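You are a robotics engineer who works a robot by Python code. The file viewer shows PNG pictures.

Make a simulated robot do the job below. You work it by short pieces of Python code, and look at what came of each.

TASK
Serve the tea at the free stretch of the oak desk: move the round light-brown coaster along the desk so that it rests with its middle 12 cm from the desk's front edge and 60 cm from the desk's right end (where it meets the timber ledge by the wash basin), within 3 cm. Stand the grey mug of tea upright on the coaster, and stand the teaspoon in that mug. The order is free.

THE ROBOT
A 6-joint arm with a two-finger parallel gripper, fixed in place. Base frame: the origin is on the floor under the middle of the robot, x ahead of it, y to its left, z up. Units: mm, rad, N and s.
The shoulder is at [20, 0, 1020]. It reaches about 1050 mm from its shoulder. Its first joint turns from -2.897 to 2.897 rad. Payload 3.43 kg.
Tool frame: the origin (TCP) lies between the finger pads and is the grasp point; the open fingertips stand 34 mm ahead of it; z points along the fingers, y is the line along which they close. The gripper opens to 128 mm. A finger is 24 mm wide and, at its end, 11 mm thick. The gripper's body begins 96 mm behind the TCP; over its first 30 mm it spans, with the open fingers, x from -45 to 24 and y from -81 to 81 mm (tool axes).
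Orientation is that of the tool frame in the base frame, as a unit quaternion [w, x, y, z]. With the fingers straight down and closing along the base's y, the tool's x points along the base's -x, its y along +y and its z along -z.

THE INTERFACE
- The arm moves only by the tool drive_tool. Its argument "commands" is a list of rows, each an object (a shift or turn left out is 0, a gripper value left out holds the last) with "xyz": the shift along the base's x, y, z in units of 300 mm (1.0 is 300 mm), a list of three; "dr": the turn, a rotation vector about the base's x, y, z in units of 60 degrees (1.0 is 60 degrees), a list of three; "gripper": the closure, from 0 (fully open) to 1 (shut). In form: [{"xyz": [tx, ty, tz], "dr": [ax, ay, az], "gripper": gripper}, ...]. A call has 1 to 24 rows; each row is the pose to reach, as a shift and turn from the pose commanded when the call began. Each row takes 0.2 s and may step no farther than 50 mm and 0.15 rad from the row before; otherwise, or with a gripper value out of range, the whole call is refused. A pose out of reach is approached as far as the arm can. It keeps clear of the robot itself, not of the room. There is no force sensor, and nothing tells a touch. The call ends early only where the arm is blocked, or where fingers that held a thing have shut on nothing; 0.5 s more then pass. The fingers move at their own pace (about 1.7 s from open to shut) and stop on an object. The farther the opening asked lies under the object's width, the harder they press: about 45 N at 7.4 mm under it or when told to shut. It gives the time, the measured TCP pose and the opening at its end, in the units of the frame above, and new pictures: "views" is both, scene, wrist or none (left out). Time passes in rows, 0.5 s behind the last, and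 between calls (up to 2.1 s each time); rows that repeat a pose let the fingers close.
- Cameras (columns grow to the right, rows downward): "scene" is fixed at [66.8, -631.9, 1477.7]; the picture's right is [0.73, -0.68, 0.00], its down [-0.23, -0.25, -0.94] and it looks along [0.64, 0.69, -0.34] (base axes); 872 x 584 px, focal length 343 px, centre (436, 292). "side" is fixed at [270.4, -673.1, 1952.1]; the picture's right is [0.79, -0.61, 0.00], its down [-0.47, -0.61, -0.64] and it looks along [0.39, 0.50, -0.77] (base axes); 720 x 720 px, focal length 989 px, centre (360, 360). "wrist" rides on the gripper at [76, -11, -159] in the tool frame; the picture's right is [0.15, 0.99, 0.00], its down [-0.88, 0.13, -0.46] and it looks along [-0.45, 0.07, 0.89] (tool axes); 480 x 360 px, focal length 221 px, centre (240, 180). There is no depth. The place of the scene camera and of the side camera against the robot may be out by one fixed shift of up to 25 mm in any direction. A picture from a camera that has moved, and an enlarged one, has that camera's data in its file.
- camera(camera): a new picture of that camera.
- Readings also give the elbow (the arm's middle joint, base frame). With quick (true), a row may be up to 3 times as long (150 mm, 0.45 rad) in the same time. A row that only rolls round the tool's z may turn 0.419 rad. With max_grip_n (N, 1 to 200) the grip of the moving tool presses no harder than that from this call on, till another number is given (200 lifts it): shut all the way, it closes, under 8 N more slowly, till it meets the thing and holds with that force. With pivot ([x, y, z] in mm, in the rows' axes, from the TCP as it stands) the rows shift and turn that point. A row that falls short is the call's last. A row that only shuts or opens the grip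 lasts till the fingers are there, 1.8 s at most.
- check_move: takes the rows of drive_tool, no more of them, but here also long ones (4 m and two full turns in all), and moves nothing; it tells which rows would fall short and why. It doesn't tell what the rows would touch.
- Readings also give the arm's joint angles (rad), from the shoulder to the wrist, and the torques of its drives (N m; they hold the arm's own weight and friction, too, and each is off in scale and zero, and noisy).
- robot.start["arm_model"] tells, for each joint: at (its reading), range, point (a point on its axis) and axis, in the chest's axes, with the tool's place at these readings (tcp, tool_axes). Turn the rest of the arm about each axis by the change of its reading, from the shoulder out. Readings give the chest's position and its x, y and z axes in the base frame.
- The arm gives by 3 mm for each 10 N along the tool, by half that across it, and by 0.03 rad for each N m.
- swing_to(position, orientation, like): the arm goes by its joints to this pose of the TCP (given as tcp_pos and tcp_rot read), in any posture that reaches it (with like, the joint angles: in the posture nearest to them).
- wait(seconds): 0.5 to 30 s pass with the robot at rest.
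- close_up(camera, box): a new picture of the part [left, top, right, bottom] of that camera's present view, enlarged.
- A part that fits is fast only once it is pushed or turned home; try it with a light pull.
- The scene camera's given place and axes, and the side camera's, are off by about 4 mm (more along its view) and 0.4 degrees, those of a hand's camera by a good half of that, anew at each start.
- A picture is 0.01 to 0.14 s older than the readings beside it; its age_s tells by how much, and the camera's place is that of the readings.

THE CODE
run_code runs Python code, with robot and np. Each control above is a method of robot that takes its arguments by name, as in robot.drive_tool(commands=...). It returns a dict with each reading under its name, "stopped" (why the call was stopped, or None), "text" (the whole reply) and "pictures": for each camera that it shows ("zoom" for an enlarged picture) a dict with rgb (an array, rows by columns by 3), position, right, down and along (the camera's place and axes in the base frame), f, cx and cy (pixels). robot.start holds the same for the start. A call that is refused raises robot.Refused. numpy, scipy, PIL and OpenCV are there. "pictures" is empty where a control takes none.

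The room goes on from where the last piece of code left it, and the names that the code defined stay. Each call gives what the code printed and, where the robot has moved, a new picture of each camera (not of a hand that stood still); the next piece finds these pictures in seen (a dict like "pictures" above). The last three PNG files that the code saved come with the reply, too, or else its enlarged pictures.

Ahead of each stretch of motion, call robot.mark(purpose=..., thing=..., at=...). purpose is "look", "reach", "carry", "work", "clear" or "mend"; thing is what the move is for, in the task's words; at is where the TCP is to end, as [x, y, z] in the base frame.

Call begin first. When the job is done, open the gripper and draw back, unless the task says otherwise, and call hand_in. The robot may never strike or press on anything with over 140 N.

Request:
begin()

```text
The code runs in /workdir/runs/start0.
t: 0.0
tcp_pos: [336.5, 290.0, 1060.4]
tcp_rot: [0.001, 0.0, 1.0, 0.0]
width: 128.0
joint angles: [-0.745, -0.003, 0.0, 1.937, 0.0, 1.206, 0.745]
joint torques: [0.21, -12.88, -1.04, -11.0, -0.01, 0.0, -0.07]
elbow: [49.6, 25.0, 1419.1]
chest position: [0.3, -0.4, 1018.2]
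chest axes: [[1.0, -0.0002, -0.0002], [0.0002, 1.0, 0.0], [0.0002, 0.0, 1.0]]
at 0 s; pictures: scene, wrist, side
```

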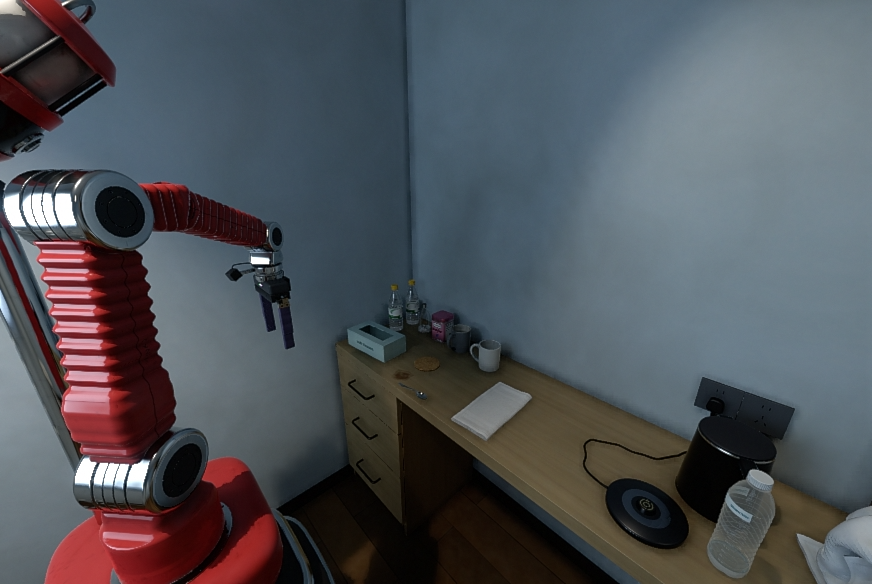

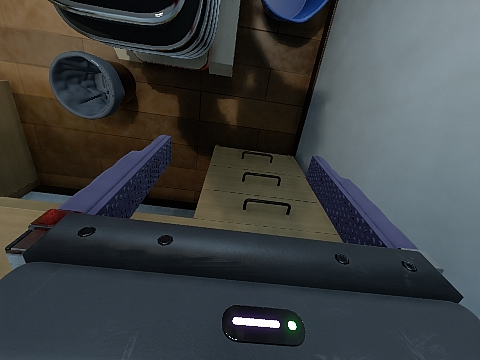

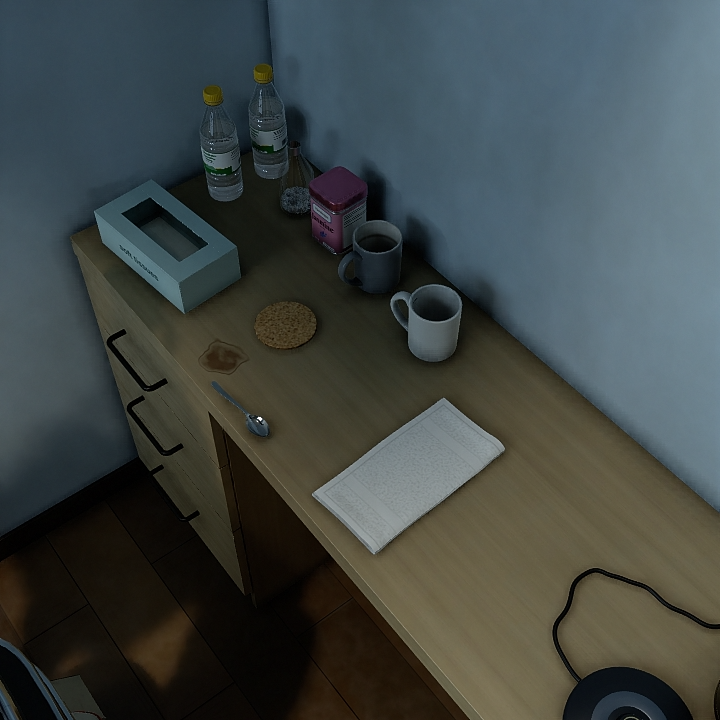

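```python
s=robot.start
print(s.keys())
print(s['text'])
print(s['arm_model'])
for k,p in s['pictures'].items():
    print(k,{a:(b if a!='rgb' else b.shape) for a,b in p.items()})
r=robot.close_up(camera='side',box=[180,190,480,490])
print(r['text'])
```

```text
dict_keys(['stopped', 'text', 't', 'tcp_pos', 'tcp_rot', 'width', 'joint angles', 'joint torques', 'elbow', 'chest position', 'chest axes', 'pictures', 'arm_model'])
t: 0.0
tcp_pos: [336.5, 290.0, 1060.4]
tcp_rot: [0.001, 0.0, 1.0, 0.0]
width: 128.0
joint angles: [-0.745, -0.003, 0.0, 1.937, 0.0, 1.206, 0.745]
joint torques: [0.21, -12.88, -1.04, -11.0, -0.01, 0.0, -0.07]
elbow: [49.6, 25.0, 1419.1]
chest position: [0.3, -0.4, 1018.2]
chest axes: [[1.0, -0.0002, -0.0002], [0.0002, 1.0, 0.0], [0.0002, 0.0, 1.0]]
{'at': [-0.7456, -0.00367, 0.0, 1.93801, -0.00017, 1.20637, 0.74595], 'range': [[-2.86234, 2.86234], [-1.46608, 2.05949], [0.0, 0.0], [0.03491, 2.56563], [-2.86234, 2.86234], [-2.00713, 2.00713], [-3.00197, 3.00197]], 'point': [[19.8, 0.0, -173.5], [19.8, 0.0, 1.5], [19.5, -0.3, 121.0], [48.1, 26.1, 400.0], [146.8, 117.3, 391.8], [334.4, 290.4, 294.7], [334.4, 290.5, 224.7]], 'axis': [[0.0002, 0.0, -1.0], [-0.6784, 0.7347, -0.0001], [0.0, 0.0, 0.0], [-0.6784, 0.7347, -0.0001], [0.6868, 0.634, -0.3555], [-0.6784, 0.7347, -0.0002], [0.0008, 0.0005, -1.0]], 'slides': [False, False, False, False, False, False, False], 'tcp': [334.6, 290.5, 43.7], 'tool_axes': [[-1.0, 0.0005, -0.0008], [0.0005, 1.0, 0.0005], [0.0008, 0.0005, -1.0]]}
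scene {'position': array([  66.8, -631.9, 1477.7]), 'right': array([ 0.7338, -0.6793,  0.    ]), 'down': array([-0.23  , -0.2484, -0.9409]), 'along': array([ 0.6392,  0.6905, -0.3386]), 'f': 342.6, 'cx': 436.0, 'cy': 292.0, 'age_s': 0.107, 'rgb': (584, 872, 3)}
wrist {'position': array([ 258.7,  279.3, 1219.9]), 'right': array([-1.444e-01,  9.895e-01,  6.000e-04]), 'down': array([0.8807, 0.1283, 0.456 ]), 'along': array([ 0.4512,  0.0664, -0.89  ]), 'f': 220.9, 'cx': 240.0, 'cy': 180.0, 'age_s': 0.125, 'rgb': (360, 480, 3)}
side {'position': array([ 270.4, -673.1, 1952.1]), 'right': array([ 0.7887, -0.6148,  0.    ]), 'down': array([-0.4726, -0.6063, -0.6395]), 'along': array([ 0.3932,  0.5044, -0.7688]), 'f': 989.1, 'cx': 360.0, 'cy': 360.0, 'age_s': 0.135, 'rgb': (720, 720, 3)}
2.40 times; it has an f, cx and cy of its own
at 0 s; pictures: 002_zoom.png
```

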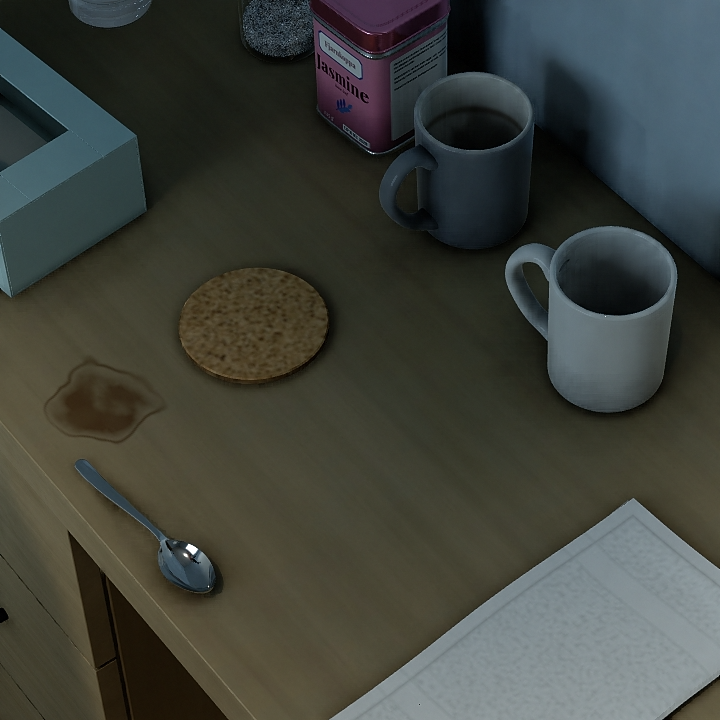

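```python
from PIL import Image
import cv2
def save(p,name,g=1.0):
    a=p['rgb'] if isinstance(p,dict) else p
    a=np.clip(255*(a/255.0)**g,0,255).astype(np.uint8)
    Image.fromarray(a).save(name)
Z={}
Z['s1']=robot.close_up(camera='scene',box=[572,384,872,584])['pictures']['zoom']
Z['s2']=robot.close_up(camera='scene',box=[330,270,540,450])['pictures']['zoom']
Z['w1']=robot.close_up(camera='wrist',box=[0,0,480,360])['pictures']['zoom']
save(Z['s1'],'a.png',.7);save(Z['s2'],'b.png',.7);save(Z['w1'],'c.png',.7)
print({k:v['rgb'].shape for k,v in Z.items()})
```

```text
{'s1': (584, 872, 3), 's2': (584, 872, 3), 'w1': (360, 480, 3)}
at 0 s; pictures: a.png, b.png, c.png
```

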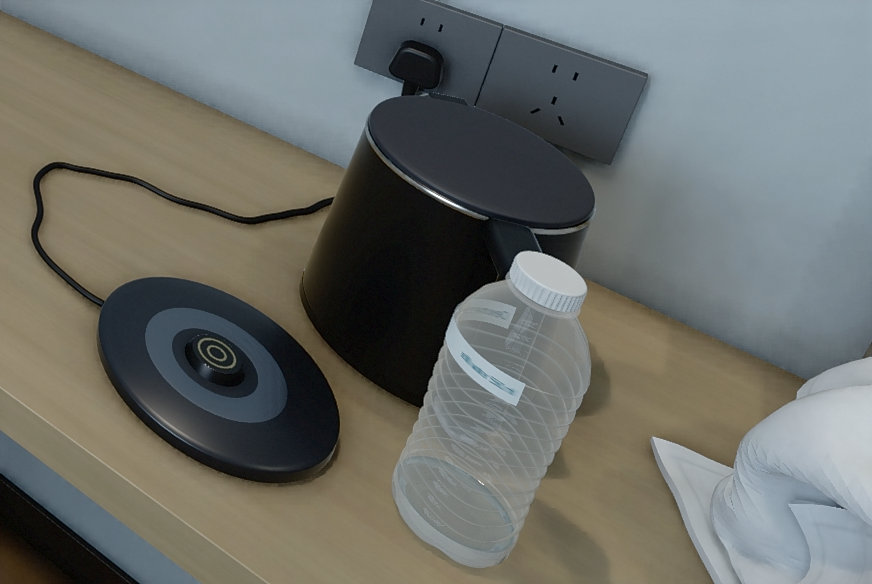

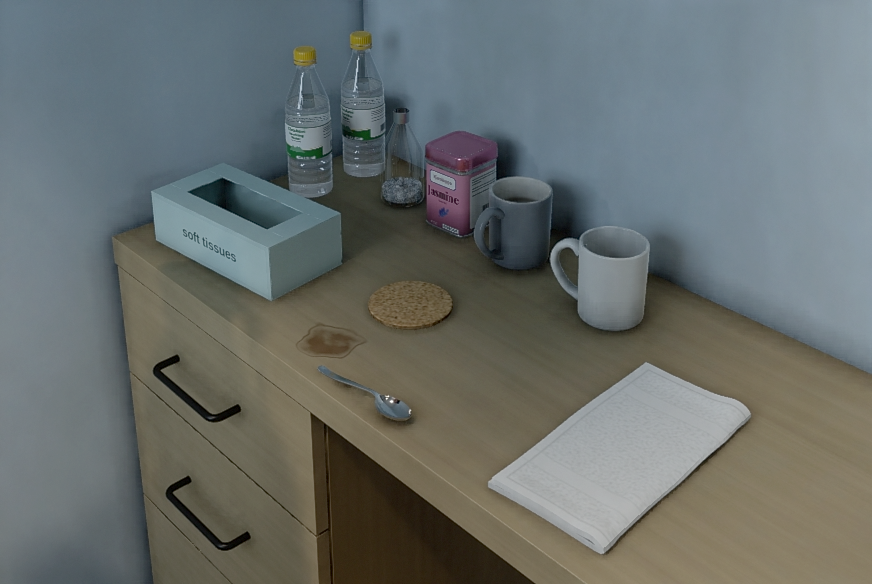

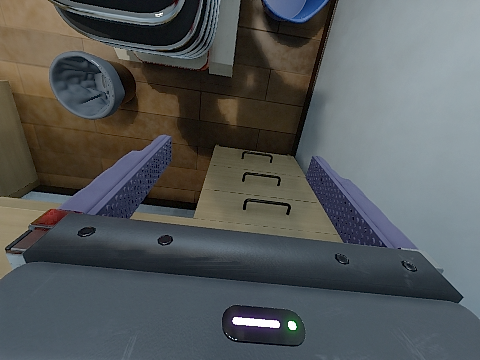

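```python
P=robot.start['pictures']
def ray(p,u,v):
    d=p['along']+p['right']*(u-p['cx'])/p['f']+p['down']*(v-p['cy'])/p['f']
    return np.array(p['position'],float),d/np.linalg.norm(d)
def onz(p,u,v,z):
    o,d=ray(p,u,v);return o+d*(z-o[2])/d[2]
def onax(p,u,v,ax,val):
    o,d=ray(p,u,v);return o+d*(val-o[ax])/d[ax]
def proj(p,X):
    X=np.array(X,float)-p['position']
    z=X@p['along']
    return np.stack([p['cx']+p['f']*(X@p['right'])/z,p['cy']+p['f']*(X@p['down'])/z],-1)
def tri(*obs):
    A=np.zeros((3,3));b=np.zeros(3);rs=[]
    for p,u,v in obs:
        o,d=ray(p,u,v);M=np.eye(3)-np.outer(d,d);A+=M;b+=M@o;rs.append((o,M))
    X=np.linalg.solve(A,b)
    return X.round(1),[round(float(np.linalg.norm(M@(X-o))),1) for o,M in rs]
Z['d1']=r['pictures']['zoom']
sd=P['side'];s2=Z['s2'];d1=Z['d1']
print('coaster',tri((d1,254,323),(s2,411,302)))
print('cloth1',tri((sd,444,399),(s2,647,363)))
print('cloth2',tri((sd,313,495),(s2,489,484)))
print('cloth3',tri((sd,375,554),(s2,603,553)))
print('spoon tip',tri((d1,79,462),(s2,320,368)))
print('spoon bowl',tri((d1,211,590),(s2,409,419)))
print('gmug',tri((d1,474,111),(s2,521,190)))
print('wmug',tri((d1,613,271),(s2,614,242)))
print('desk corner',tri((sd,71,236),(s2,113,237)))
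print('box corner',tri((sd,186,313),(s2,272,300)))
print('cap',tri((sd,212,91),(s2,305,48)))
print('cap',tri((sd,263,69),(s2,361,33)))
print('cord',tri((sd,597,570),(Z['s1'],57,165)))
w=P['wrist']
for u,v in [(37,187),(8,80),(215,146),(296,153)]:
    print(u,v,onz(w,u,v,0))
```

```text
coaster (array([825.2, 234.3, 771.5]), [1.7, 1.7])
cloth1 (array([922.8, -38.1, 778. ]), [1.7, 1.7])
cloth2 (array([672.5, -47.9, 768.2]), [1.7, 1.7])
cloth3 (array([ 684.3, -173.1,  766.6]), [1.3, 1.3])
spoon tip (array([672.3, 211.6, 763. ]), [1.3, 1.3])
spoon bowl (array([679.8,  73.2, 769.5]), [1.4, 1.4])
gmug (array([1010.3,  232.6,  858.4]), [1.5, 1.5])
wmug (array([987.1,  63.9, 859.8]), [1.9, 1.9])
desk corner (array([653.8, 647.4, 757.8]), [2.5, 2.5])
box corner (array([715.4, 362.9, 762. ]), [2.4, 2.4])
cap (array([925.8, 567.2, 984.8]), [2.3, 2.3])
cap (array([1027.9,  569.2,  983.7]), [2.8, 2.8])
cord (array([ 902.4, -371.2,  765.2]), [2.3, 2.3])
37 187 [1110.59160992 -888.73470319    0.        ]
8 80 [ 485.73028021 -867.03577168    0.        ]
215 146 [680.45621333 196.3020573    0.        ]
296 153 [654.69429681 668.3495838    0.        ]
at 0 s; pictures: none, as the robot has not moved
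```

```python
def ortho(p,z,xr,yr,s=1.0,g=.7,grid=100):
    # image: up=+x, left=+y
    xs=np.arange(xr[1],xr[0],-1/s);ys=np.arange(yr[1],yr[0],-1/s)
    Y,X=np.meshgrid(ys,xs)
    W=np.stack([X,Y,np.full_like(X,z)],-1)
    uv=proj(p,W).astype(np.float32)
    bad=((W-p['position'])@p['along'])<=0
    uv[bad]=-10
    im=cv2.remap(p['rgb'],uv[...,0],uv[...,1],cv2.INTER_CUBIC)
    im=np.ascontiguousarray(np.clip(255*(im/255.0)**g,0,255).astype(np.uint8))
    if grid:
        ov=im.copy()
        for x in range(int(np.ceil(xr[0]/grid))*grid,int(xr[1])+1,grid):
            v=int(round((xr[1]-x)*s));cv2.line(ov,(0,v),(im.shape[1],v),(255,255,0),1);cv2.putText(im,str(x),(2,v-2),0,.4,(255,0,0));cv2.putText(ov,str(x),(2,v-2),0,.4,(255,0,0))
        for y in range(int(np.ceil(yr[0]/grid))*grid,int(yr[1])+1,grid):
            u=int(round((yr[1]-y)*s));cv2.line(ov,(u,0),(u,im.shape[0]),(255,255,0),1);cv2.putText(im,str(y),(u+2,12),0,.4,(255,0,0));cv2.putText(ov,str(y),(u+2,12),0,.4,(255,0,0))
        im=cv2.addWeighted(im,.7,ov,.3,0)
    return im
Image.fromarray(ortho(P['scene'],762,(550,1200),(-1100,700),.8)).save('a.png')
Image.fromarray(ortho(P['side'],762,(550,1200),(-600,700),1.1)).save('b.png')
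Z['w2']=robot.close_up(camera='wrist',box=[0,60,200,290])['pictures']['zoom']
save(Z['w2'],'c.png',.6)
```

```text
at 0 s; pictures: a.png, b.png, c.png
```

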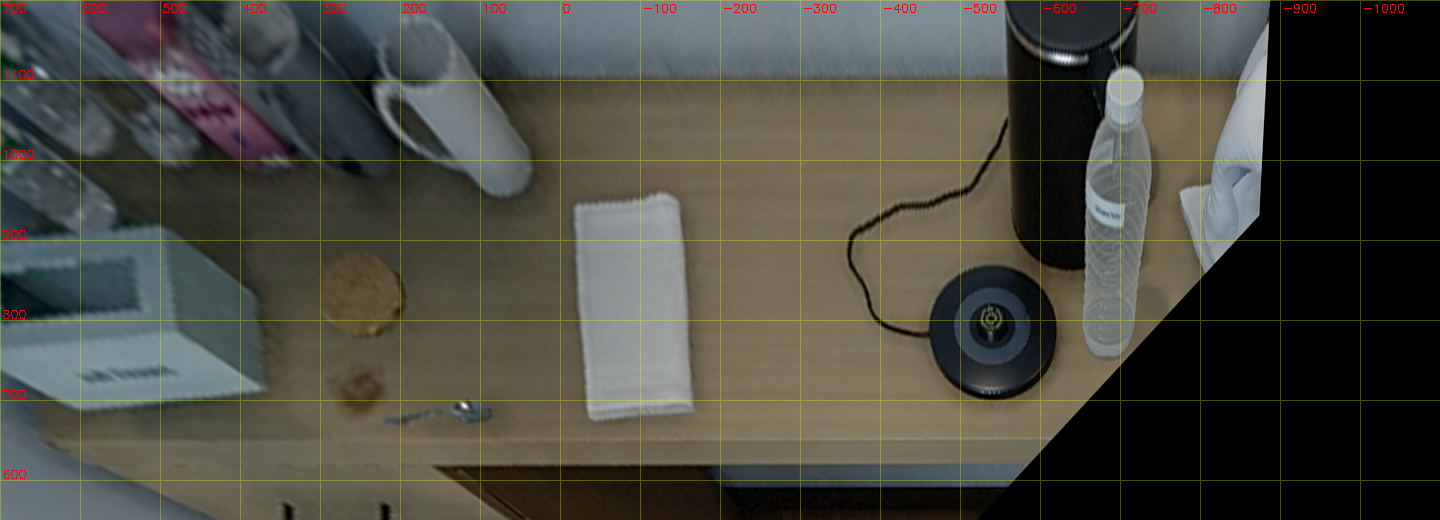

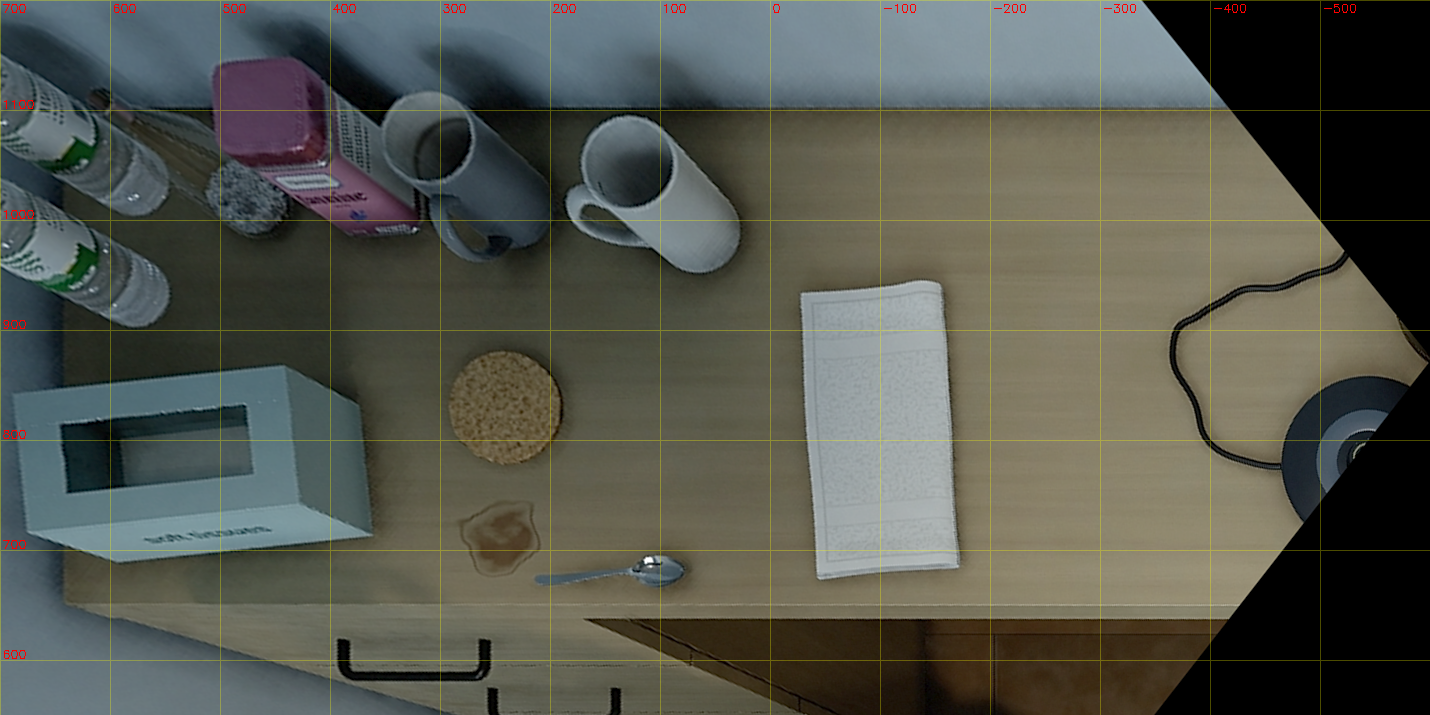

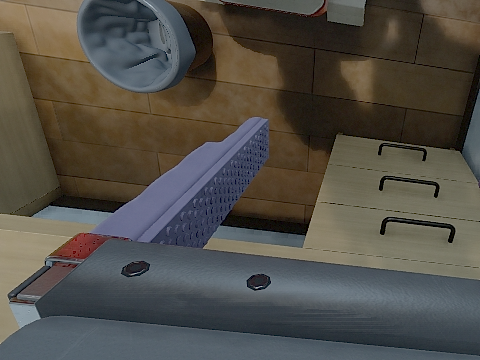

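```python
from scipy.spatial.transform import Rotation as Rot
def q2R(q): return Rot.from_quat([q[1],q[2],q[3],q[0]]).as_matrix()
def R2q(R):
    q=Rot.from_matrix(R).as_quat();return [q[3],q[0],q[1],q[2]]
def cu(cam,box): return robot.close_up(camera=cam,box=[int(round(b)) for b in box])['pictures']['zoom']
def draw(p,pts,name,g=.7,lines=None,col=(255,0,0)):
    im=np.ascontiguousarray(np.clip(255*(p['rgb']/255.0)**g,0,255).astype(np.uint8))
    for X in pts:
        u,v=proj(p,X);cv2.circle(im,(int(round(u*8)),int(round(v*8))),12,col,-1,cv2.LINE_AA,3)
    for L in (lines or []):
        uv=(proj(p,np.array(L))*8).round().astype(np.int32);cv2.polylines(im,[uv],False,(0,255,0),1,cv2.LINE_AA,3)
    Image.fromarray(im).save(name)
Z['g0']=cu('scene',[195,240,365,354])
R0=q2R(s['tcp_rot']);p0=np.array(s['tcp_pos'])
tips=[p0+R0@np.array([x,y,34]) for x in(-12,12) for y in(-75,-64,64,75)]
draw(Z['g0'],tips+[P['wrist']['position']],'a.png',.6)
print(proj(Z['g0'],np.array(tips)))
Z['sp_side']=cu('side',[185,350,305,470]);save(Z['sp_side'],'b.png',.7)
Z['sp_scene']=cu('scene',[360,330,505,427]);save(Z['sp_scene'],'c.png',.7)
```

```text
[[530.28587921 552.21750483]
 [521.89719115 544.68784051]
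 [433.52592766 465.3660269 ]
 [426.64525018 459.1899489 ]
 [484.05713093 567.89683492]
 [475.91304374 560.10948905]
 [390.25628181 478.20481197]
 [383.59749715 471.83770686]]
at 0 s; pictures: a.png, b.png, c.png
```

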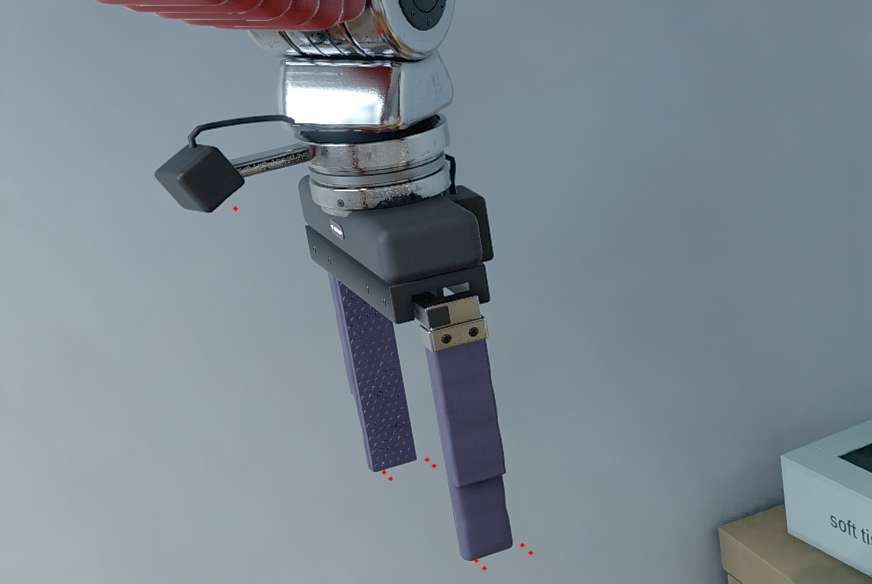

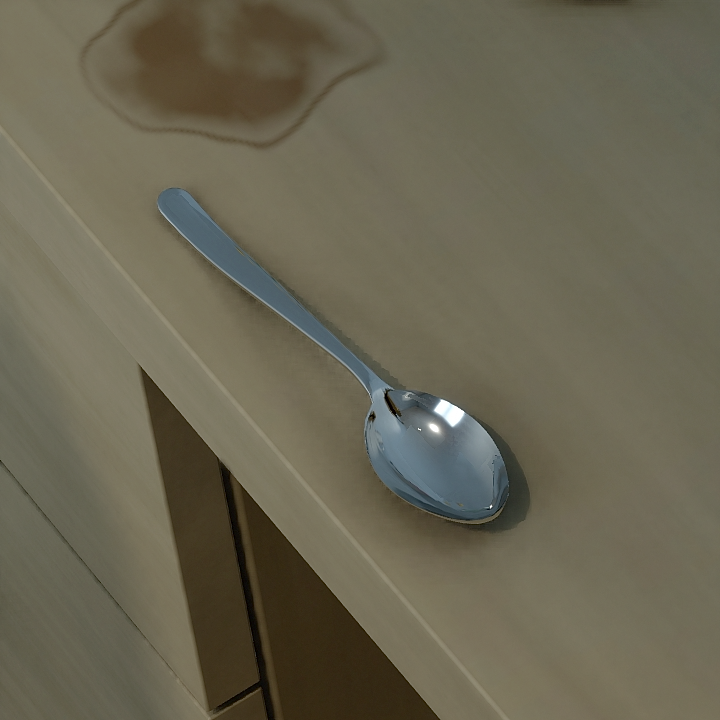

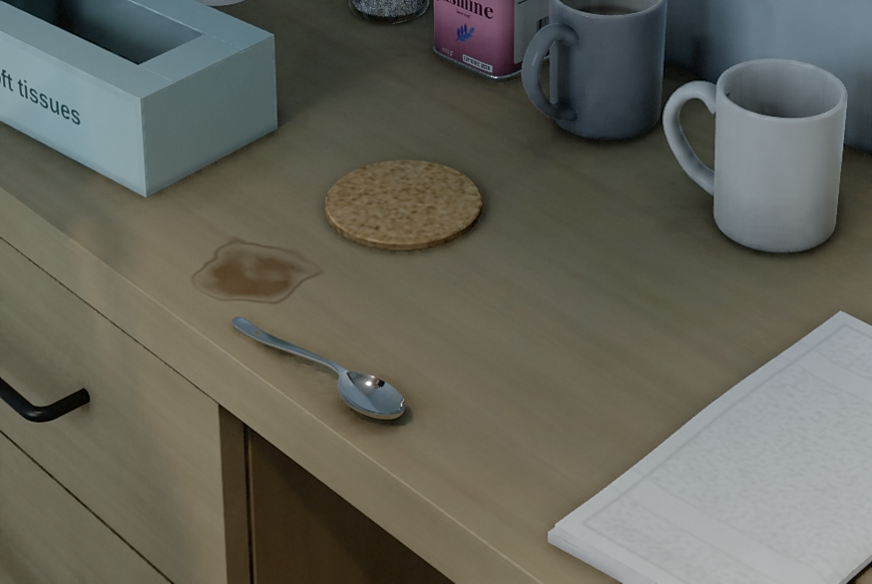

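```python
Z['w3']=cu('wrist',[0,70,80,130]);Z['w4']=cu('wrist',[0,160,80,220]);Z['w5']=cu('wrist',[0,115,80,175]);Z['w6']=cu('wrist',[0,205,80,265])
save(np.vstack([np.hstack([Z['w3']['rgb'],Z['w5']['rgb']]),np.hstack([Z['w4']['rgb'],Z['w6']['rgb']])]),'a.png',.55)
Z['s3']=cu('scene',[727,440,872,584]);save(Z['s3'],'b.png',.7)
Z['w7']=cu('wrist',[190,130,350,250]);save(cv2.resize(Z['w7']['rgb'],None,fx=2,fy=2,interpolation=cv2.INTER_CUBIC),'c.png',.55)
for k in ['w3','w4','w5','w6','s3','w7']: print(k,Z[k]['f'],Z[k]['cx'],Z[k]['cy'],Z[k]['position'],Z[k]['along'])
```

```text
w3 1325.2 1440.0 660.0 [ 258.7  279.3 1219.9] [ 0.4512  0.0664 -0.89  ]
w4 1325.2 1440.0 120.0 [ 258.7  279.3 1219.9] [ 0.4512  0.0664 -0.89  ]
w5 1325.2 1440.0 390.0 [ 258.7  279.3 1219.9] [ 0.4512  0.0664 -0.89  ]
w6 1325.2 1440.0 -150.0 [ 258.7  279.3 1219.9] [ 0.4512  0.0664 -0.89  ]
s3 1389.6 -896.2 -600.2 [  66.8 -631.9 1477.7] [ 0.6392  0.6905 -0.3386]
w7 662.6 150.0 150.0 [ 258.7  279.3 1219.9] [ 0.4512  0.0664 -0.89  ]
at 0 s; pictures: a.png, b.png, c.png
```

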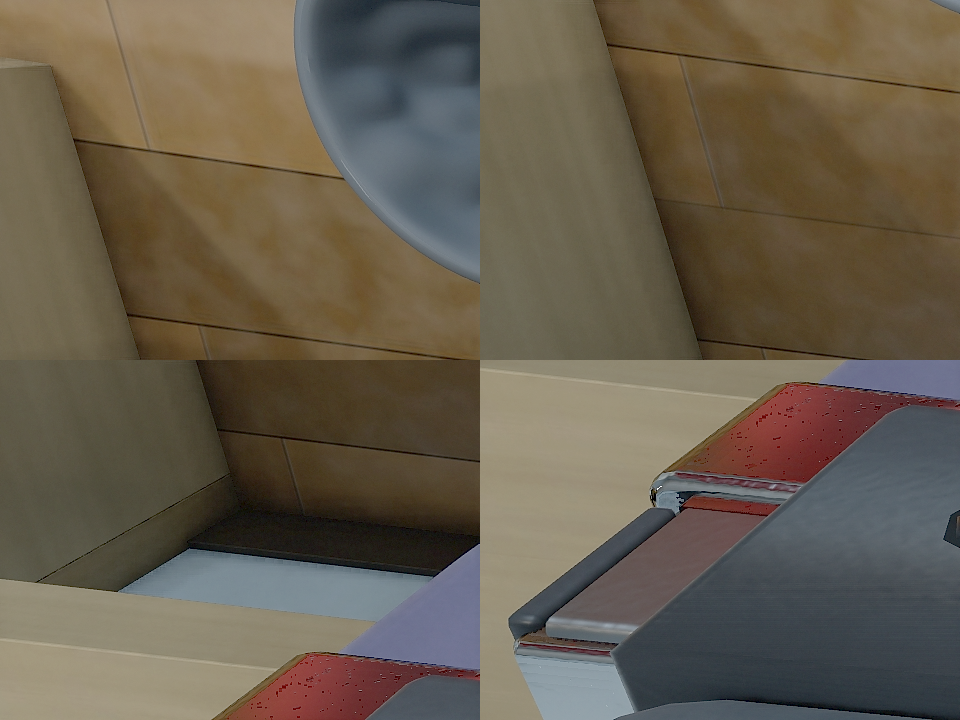

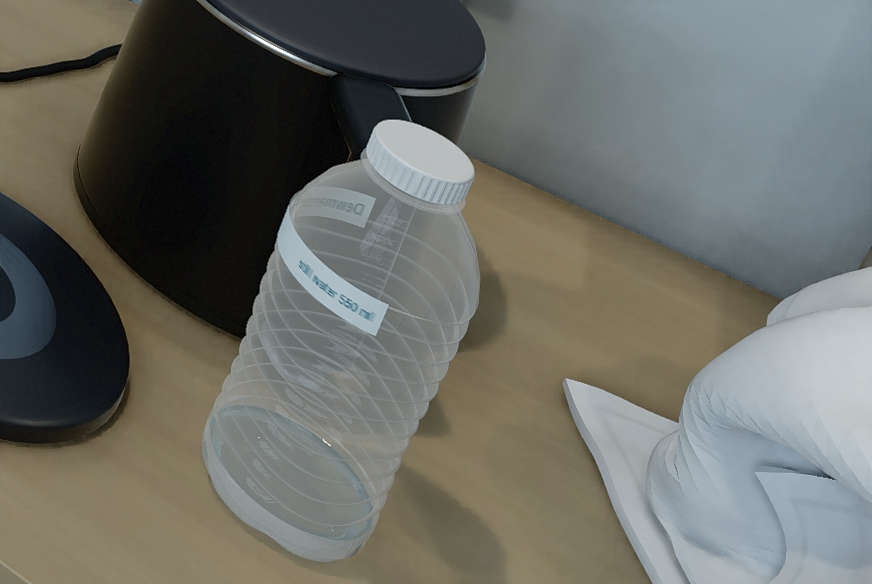

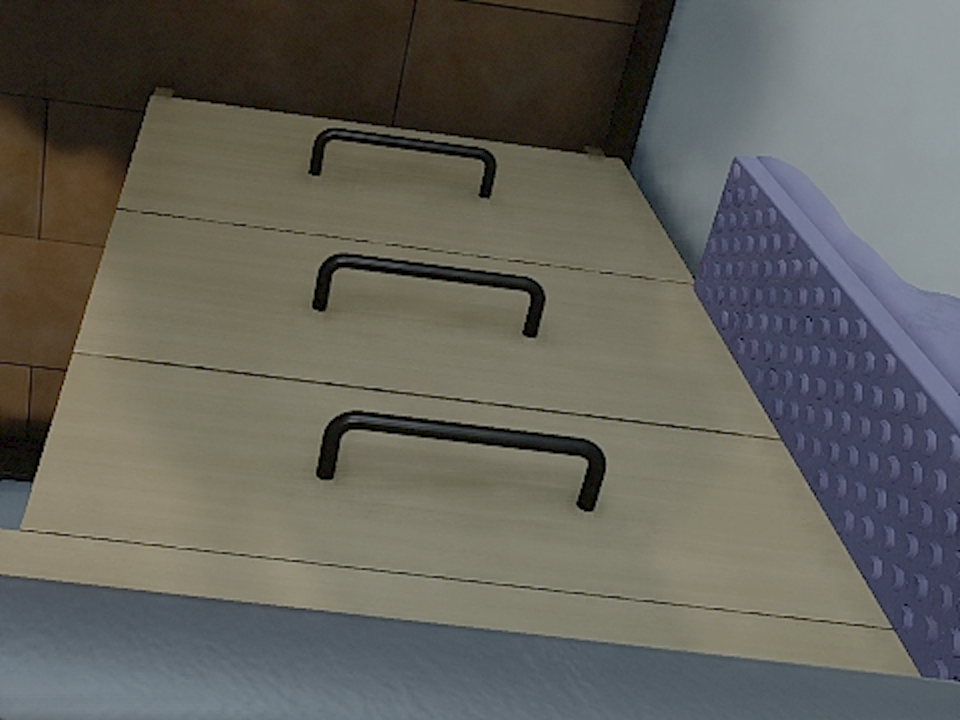

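```python
print('ledge scene',onax(Z['s3'],862,265,0,1102),onax(Z['s3'],871,247,0,1102))
print('ledge wrist',onz(Z['w3'],52,66,0),onz(Z['w3'],139,358,0),onz(Z['w4'],229,113,0),onz(Z['w4'],243,148,0))
print('floor lines',onz(Z['w3'],76,140,0),onz(Z['w3'],343,178,0),onz(Z['w3'],107,0,0),onz(Z['w3'],150,150,0))
print('skirting',onz(Z['w7'],640/2,20/2,0),onz(Z['w7'],607/2,150/2,0))
print('desk edge', onz(Z['w6'],2,9,762),onz(Z['w6'],265,37,762))
Z['s4']=cu('scene',[800,470,872,530]);save(Z['s4'],'a.png',.7)
am=s['arm_model'];AT=np.array(am['at']);PT=np.array(am['point']);AX=np.array(am['axis']);RG=np.array(am['range'])
CH=np.array(s['chest position']);TA=np.array(am['tool_axes']).T;TC=np.array(am['tcp'])
TA=Rot.from_matrix(TA).as_matrix()
def fk(q,full=False):
    R=np.eye(3);t=np.zeros(3);pts=[]
    for i in range(7):
        pts.append(R@PT[i]+t+CH)
        if i==2: continue
        Ri=Rot.from_rotvec(AX[i]/np.linalg.norm(AX[i])*(q[i]-AT[i])).as_matrix()
        t=t+R@(PT[i]-Ri@PT[i]);R=R@Ri
    if full: return R@TC+t+CH,R@TA,np.array(pts)
    return R@TC+t+CH,R@TA
from scipy.optimize import least_squares
ID=[0,1,3,4,5,6]
def ik(p,R,q0):
    def f(x):
        q=np.zeros(7);q[ID]=x;pp,RR=fk(q)
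        return np.r_[pp-p,300*Rot.from_matrix(RR@R.T).as_rotvec()]
    o=least_squares(f,np.clip(np.array(q0)[ID],RG[ID,0]+1e-4,RG[ID,1]-1e-4),bounds=(RG[ID,0],RG[ID,1]))
    q=np.zeros(7);q[ID]=o.x;return q,np.linalg.norm(o.fun)
RD=np.diag([-1.,1,-1])
def ori(yaw,tilt):
    # heading yaw (deg), fingers leaning outward along the heading by tilt (deg from vertical)
    return Rot.from_euler('z',yaw,degrees=True).as_matrix()@Rot.from_euler('y',-tilt,degrees=True).as_matrix()@RD
np.set_printoptions(precision=3,suppress=True,linewidth=160)
q0=np.array(s['joint angles'])
for t in(10,12,15,20):
    R=ori(16,t);print('coaster',t,ik(np.array([830,235,760])-34*R[:,2],R,q0))
for t in(55,60,65,70,75,80):
    for yw in (0,13):
        R=ori(yw,t);print('mug',t,yw,ik(np.array([1012,230,820]),R,q0))
```

```text
ledge scene [1102.         -867.10877276  805.88010381] [1102.         -866.69331912  818.31662891]
ledge wrist [ 490.06733563 -865.3763215     0.        ] [ 739.8612858  -866.70942661    0.        ] [1049.0149419  -866.21379238    0.        ] [1089.9243257  -862.71431534    0.        ]
floor lines [ 548.68731169 -864.02895032    0.        ] [ 547.87599891 -643.8340466     0.        ] [ 430.95788753 -804.29524672    0.        ] [ 548.01027864 -803.42035129    0.        ]
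skirting [540.8174539  641.93587201   0.        ] [670.82168678 643.54096294   0.        ]
desk edge [ 649.56423673 -264.04753073  762.        ] [ 648.60895922 -160.12112583  762.        ]
coaster 10 (array([-0.283,  1.287,  0.   ,  0.513, -0.001,  1.167,  0.004]), np.float64(2.158682995874638e-13))
coaster 12 (array([-0.283,  1.224,  0.   ,  0.642, -0.001,  1.066,  0.004]), np.float64(1.9706812675069842e-13))
coaster 15 (array([-0.283,  1.157,  0.   ,  0.785, -0.001,  0.938,  0.005]), np.float64(2.6921275596245124e-13))
coaster 20 (array([-0.284,  1.076,  0.   ,  0.964, -0.002,  0.752,  0.005]), np.float64(1.887338383189279e-12))
mug 55 0 (array([-0.283,  1.544,  0.   ,  0.2  , -0.493,  0.487,  0.603]), np.float64(15.662011498668061))
mug 55 13 (array([-0.229,  1.543,  0.   ,  0.2  , -0.004,  0.427,  0.004]), np.float64(9.762256100863384))
mug 60 0 (array([-0.288,  1.565,  0.   ,  0.2  , -0.641,  0.417,  0.744]), np.float64(6.955310384186972))
mug 60 13 (array([-0.229,  1.563,  0.   ,  0.2  , -0.005,  0.331,  0.005]), np.float64(0.3514137098987451))
mug 65 0 (array([-0.293,  1.571,  0.   ,  0.232,  2.25 , -0.343, -2.153]), np.float64(1.0240582476859935e-12))
mug 65 13 (array([-0.229,  1.45 ,  0.   ,  0.476, -0.021,  0.081,  0.021]), np.float64(7.254402059553296e-13))
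mug 70 0 (array([-0.296,  1.497,  0.   ,  0.432,  1.589, -0.278, -1.486]), np.float64(7.672538284049995e-13))
mug 70 13 (array([-0.229,  1.433,  0.   ,  0.564,  0.023, -0.076, -0.023]), np.float64(5.911062175802696e-13))
mug 75 0 (array([-0.298,  1.496,  0.   ,  0.489,  1.129, -0.32 , -1.03 ]), np.float64(3.5080517177430544e-13))
mug 75 13 (array([-0.229,  1.439,  0.   ,  0.605,  0.009, -0.212, -0.008]), np.float64(3.256744695278551e-13))
mug 80 0 (array([-0.3  ,  1.519,  0.   ,  0.498,  0.863, -0.393, -0.77 ]), np.float64(3.754099345940974e-13))
mug 80 13 (array([-0.229,  1.463,  0.   ,  0.614,  0.006, -0.331, -0.005]), np.float64(5.227585390369387e-13))
at 0 s; pictures: a.png
```

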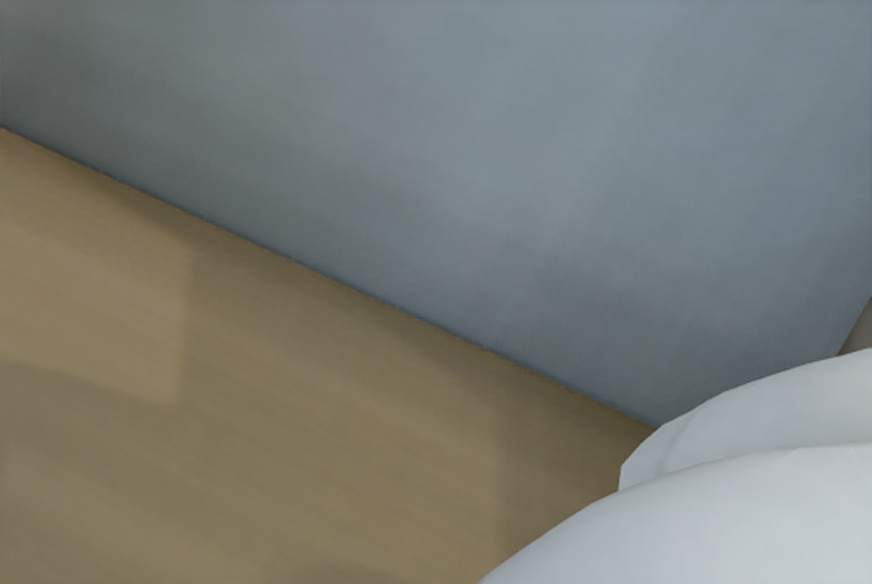

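```python
Z['mug_side']=cu('side',[305,190,425,310]);Z['mug_scene']=cu('scene',[390,285,535,382])
Z['co_side']=cu('side',[225,265,345,385])
Z['dr_side']=cu('side',[90,315,240,465]);Z['dr_scene']=cu('scene',[310,355,455,452])
Z['cl_side']=cu('side',[300,380,520,600]);Z['cl_scene']=cu('scene',[420,360,565,457])
save(Z['mug_side'],'a.png',.6);save(Z['mug_scene'],'b.png',.6);save(Z['co_side'],'c.png',.6)
```

```text
at 0 s; pictures: a.png, b.png, c.png
```

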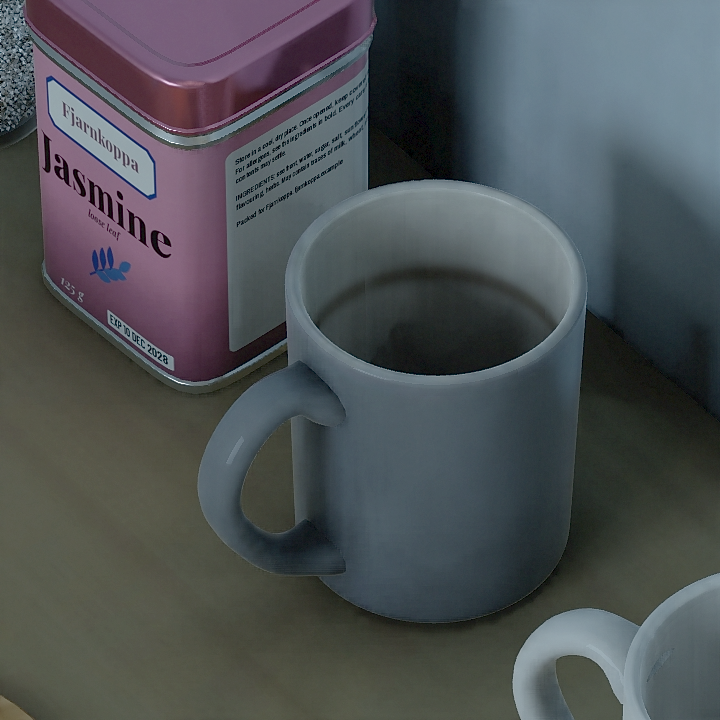

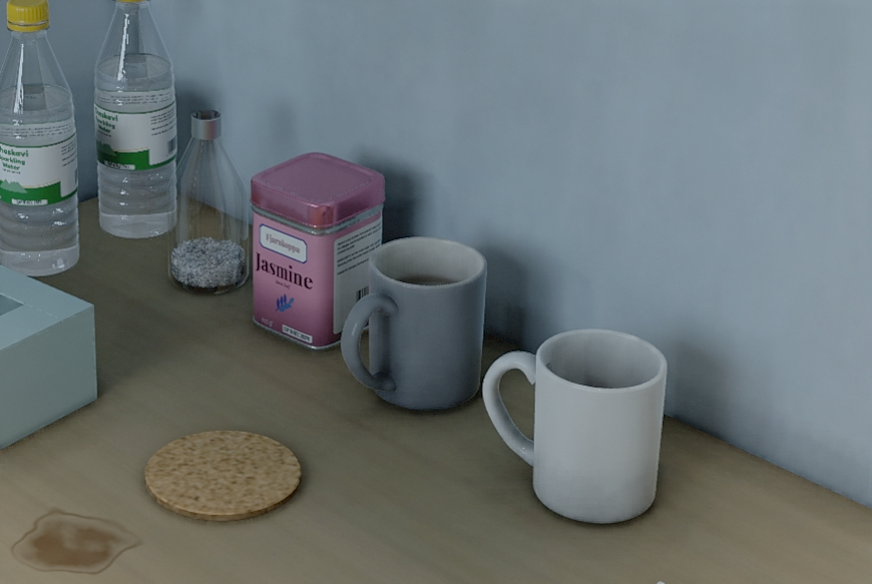

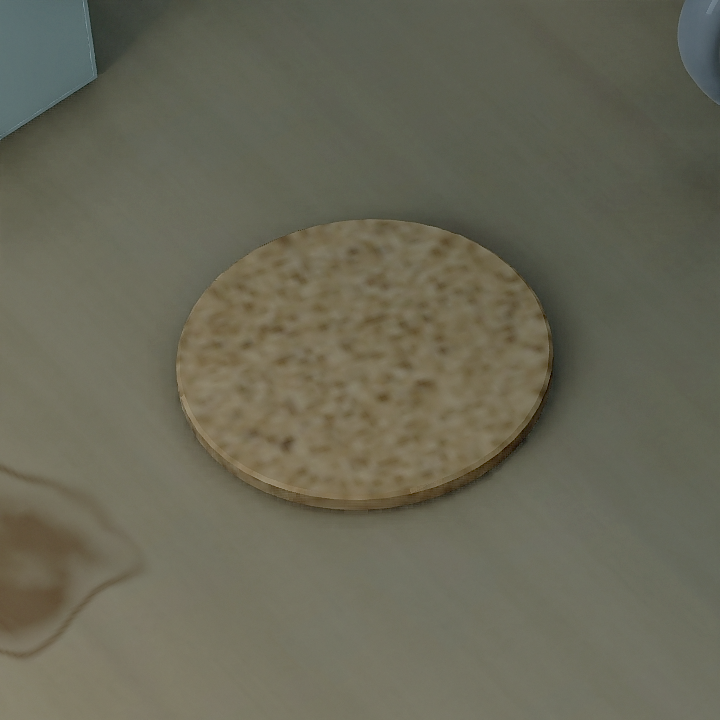

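```python
from scipy.spatial.transform import Slerp
from scipy.interpolate import CubicSpline, PchipInterpolator, BSpline
cmd={'p':p0.copy(),'R':RD.copy()}
def bez(pts,n=200):
    pts=np.array(pts,float);k=min(3,len(pts)-1)
    kn=np.r_[[0]*k,np.linspace(0,1,len(pts)-k+1),[1]*k]
    return BSpline(kn,pts,k)(np.linspace(0,1,n))
def prof(n,a=.3):
    t=np.linspace(0,1,1001);v=np.ones_like(t)
    v=np.where(t<a,np.sin(np.pi/2*t/a)**1.5,v);v=np.where(t>1-a,np.abs(np.sin(np.pi/2*(1-t)/a))**1.5,v)
    v=np.nan_to_num(v);c=np.cumsum(v);c=(c-c[0])/(c[-1]-c[0]);return np.interp(np.arange(1,n+1)/n,t,c)
def plan(ctrl,R1,n,rw=(0,1),a=.3):
    C=bez([cmd['p']]+list(ctrl));L=np.r_[0,np.cumsum(np.linalg.norm(np.diff(C,axis=0),axis=1))]+np.linspace(0,1e-6,len(C))
    with np.errstate(invalid='ignore'): ss=prof(n,a)
    ps=np.stack([np.interp(ss*L[-1],L,C[:,i]) for i in range(3)],1)
    u=np.clip((ss-rw[0])/(rw[1]-rw[0]),0,1)
    Rs=Slerp([0,1],Rot.from_matrix([cmd['R'],R1]))(u).as_matrix()
    return list(zip(ps,Rs))
def rows(path,g=None):
    out=[]
    for i,(p,R) in enumerate(path):
        d={'xyz':((p-cmd['p'])/300).tolist(),'dr':(Rot.from_matrix(R@cmd['R'].T).as_rotvec()/(np.pi/3)).tolist()}
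        if g is not None:
            gi=g[i] if hasattr(g,'__len__') else g
            if gi is not None: d['gripper']=float(gi)
        out.append(d)
    return out
def info(path,q=None,show=True):
    pp,RR=cmd['p'],cmd['R'];q=np.array(last['joint angles']) if q is None else q
    for p,R in path:
        q,e=ik(p,R,q)
        if show: print(p.round(0),'step %.1f rot %.3f'%(np.linalg.norm(p-pp),Rot.from_matrix(R@RR.T).magnitude()),q[ID].round(2),round(e,1))
        pp,RR=p,R
LOG=[]
def go(path,g=None,**kw):
    global last
    last=robot.drive_tool(commands=rows(path,g),**kw)
    cmd['p'],cmd['R']=path[-1][0].copy(),path[-1][1].copy()
    print(last['text']);print('stopped',last['stopped'],'pos err',np.array(last['tcp_pos'])-cmd['p'],'rot err',Rot.from_matrix(q2R(last['tcp_rot'])@cmd['R'].T).as_rotvec())
    LOG.append((cmd['p'].copy(),cmd['R'].copy(),last));return last
last=s
Rc=ori(16,13)
hov=np.array([826,236,762+65])-34*Rc[:,2]
path=plan([[600,265,1050],hov+[-25,0,110],hov],Rc,17)
info(path)
print(robot.check_move(commands=rows(path))['text'])
robot.mark(purpose='reach',thing='round light-brown coaster',at=hov.tolist())
go(path);
```

```text
[ 340.  290. 1060.] step 3.1 rot 0.002 [-0.74  0.01  1.93 -0.    1.2   0.74] 0.0
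[ 353.  288. 1060.] step 13.4 rot 0.009 [-0.72  0.02  1.91 -0.    1.2   0.71] 0.0
[ 378.  286. 1058.] step 25.8 rot 0.017 [-0.68  0.06  1.87 -0.01  1.19  0.66] 0.0
[ 415.  282. 1055.] step 36.6 rot 0.024 [-0.63  0.12  1.81 -0.02  1.18  0.6 ] 0.0
[ 457.  278. 1050.] step 43.0 rot 0.028 [-0.58  0.19  1.73 -0.02  1.17  0.52] 0.0
[ 501.  273. 1044.] step 44.3 rot 0.029 [-0.53  0.27  1.65 -0.03  1.16  0.45] 0.0
[ 544.  268. 1035.] step 44.3 rot 0.029 [-0.48  0.35  1.55 -0.03  1.15  0.39] 0.0
[ 587.  263. 1025.] step 44.3 rot 0.029 [-0.44  0.44  1.45 -0.03  1.15  0.33] 0.0
[ 629.  257. 1012.] step 44.3 rot 0.029 [-0.41  0.53  1.35 -0.03  1.15  0.27] 0.0
[670. 252. 996.] step 44.3 rot 0.029 [-0.38  0.63  1.23 -0.02  1.15  0.21] 0.0
[710. 247. 977.] step 44.3 rot 0.029 [-0.35  0.73  1.1  -0.02  1.15  0.16] 0.0
[747. 242. 954.] step 44.3 rot 0.029 [-0.33  0.84  0.97 -0.02  1.16  0.11] 0.0
[780. 238. 927.] step 42.9 rot 0.028 [-0.31  0.95  0.84 -0.01  1.16  0.07] 0.0
[803. 235. 898.] step 36.3 rot 0.024 [-0.29  1.04  0.74 -0.01  1.15  0.04] 0.0
[814. 234. 876.] step 25.5 rot 0.017 [-0.29  1.09  0.7  -0.    1.13  0.02] 0.0
[818. 234. 863.] step 13.2 rot 0.009 [-0.29  1.11  0.69 -0.    1.12  0.01] 0.0
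[819. 234. 860.] step 2.9 rot 0.002 [-0.29  1.12  0.69 -0.    1.11  0.01] 0.0
every row is in reach
t: 4.7
tcp_pos: [817.6, 233.3, 862.2]
tcp_rot: [0.11, -0.138, 0.984, 0.015]
width: 128.0
joint angles: [-0.286, 1.105, 0.0, 0.703, -0.003, 1.11, 0.009]
joint torques: [-0.08, -34.18, -1.05, -11.69, -0.07, -0.22, -0.01]
elbow: [381.2, 105.3, 1161.8]
joints allow a turn about the tool's z of: [2.967, -2.967]
chest position: [0.7, -0.4, 1018.2]
chest axes: [[1.0, -0.0002, -0.0006], [0.0002, 1.0, 0.0], [0.0006, 0.0, 1.0]]
stopped None pos err [-1.048 -0.592  2.071] rot err [-0.002  0.004 -0.001]
at 5 s; pictures: scene, wrist, side
```

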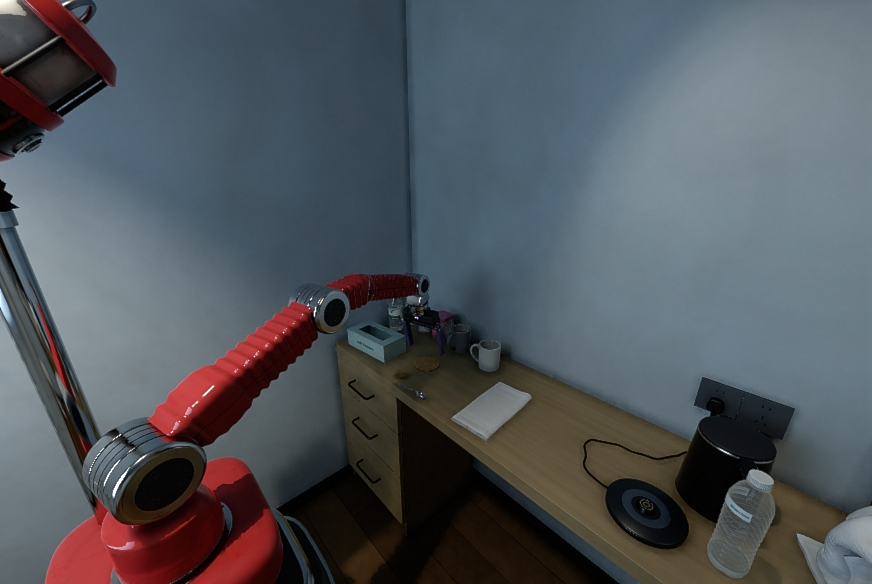

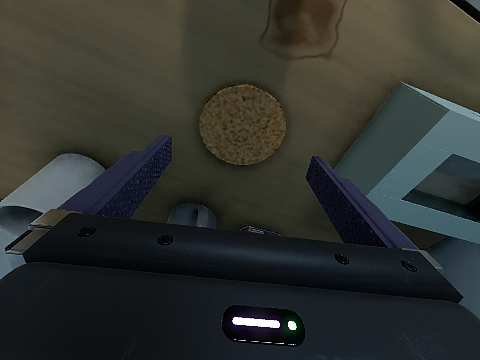

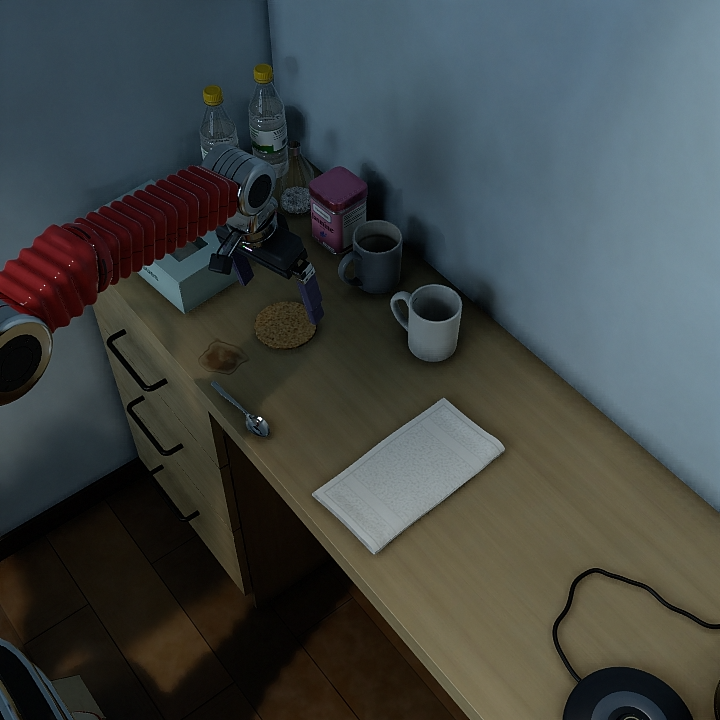

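```python
H1=dict(seen);p1=np.array(last['tcp_pos']);R1=q2R(last['tcp_rot'])
def fingerlines(p,R,w):
    L=[]
    for sg in(-1,1):
        L.append([p+R@np.array(v) for v in [(-12,sg*w/2,0),(-12,sg*w/2,34),(12,sg*w/2,34),(12,sg*w/2,0)]])
        L.append([p+R@np.array(v) for v in [(-12,sg*w/2,34),(-12,sg*(w/2+11),34),(12,sg*(w/2+11),34),(12,sg*w/2,34)]])
    return L
Z['h1_side']=cu('side',[220,235,340,355]);Z['h1_scene']=cu('scene',[355,285,500,382])
draw(Z['h1_side'],[],'a.png',.55,fingerlines(p1,R1,128));
def up(p,box,k):
    l,t,r_,b=box;q=dict(p);q['rgb']=cv2.resize(p['rgb'][t:b,l:r_],None,fx=k,fy=k,interpolation=cv2.INTER_CUBIC)
    q['f']=p['f']*k;q['cx']=(p['cx']-l)*k;q['cy']=(p['cy']-t)*k;return q
Z['h1_scene_u']=up(Z['h1_scene'],(260,180,620,540),2)
draw(Z['h1_scene_u'],[],'b.png',.55,fingerlines(p1,R1,128))
def mosaic(cam='wrist',k=3,W=480,H=360):
    rws=[]
    for j in range(k):
        rw=[]
        for i in range(k):
            z=cu(cam,[i*W/k,j*H/k,(i+1)*W/k,(j+1)*H/k]);rw.append(z['rgb'])
            if i==0 and j==0: q=dict(z)
        rws.append(np.hstack(rw))
    q['rgb']=np.vstack(rws);return q
Z['h1_w']=mosaic();print({k:v for k,v in Z['h1_w'].items() if k!='rgb'})
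draw(Z['h1_w'],[],'c.png',.55,fingerlines(p1,R1,128))
```

```text
{'position': array([712.9, 193.2, 999.4]), 'right': array([-0.41 ,  0.911, -0.034]), 'down': array([0.692, 0.335, 0.639]), 'along': array([ 0.594,  0.238, -0.768]), 'f': 662.6, 'cx': 720.0, 'cy': 540.0, 'age_s': 0.132}
at 5 s; pictures: a.png, b.png, c.png
```

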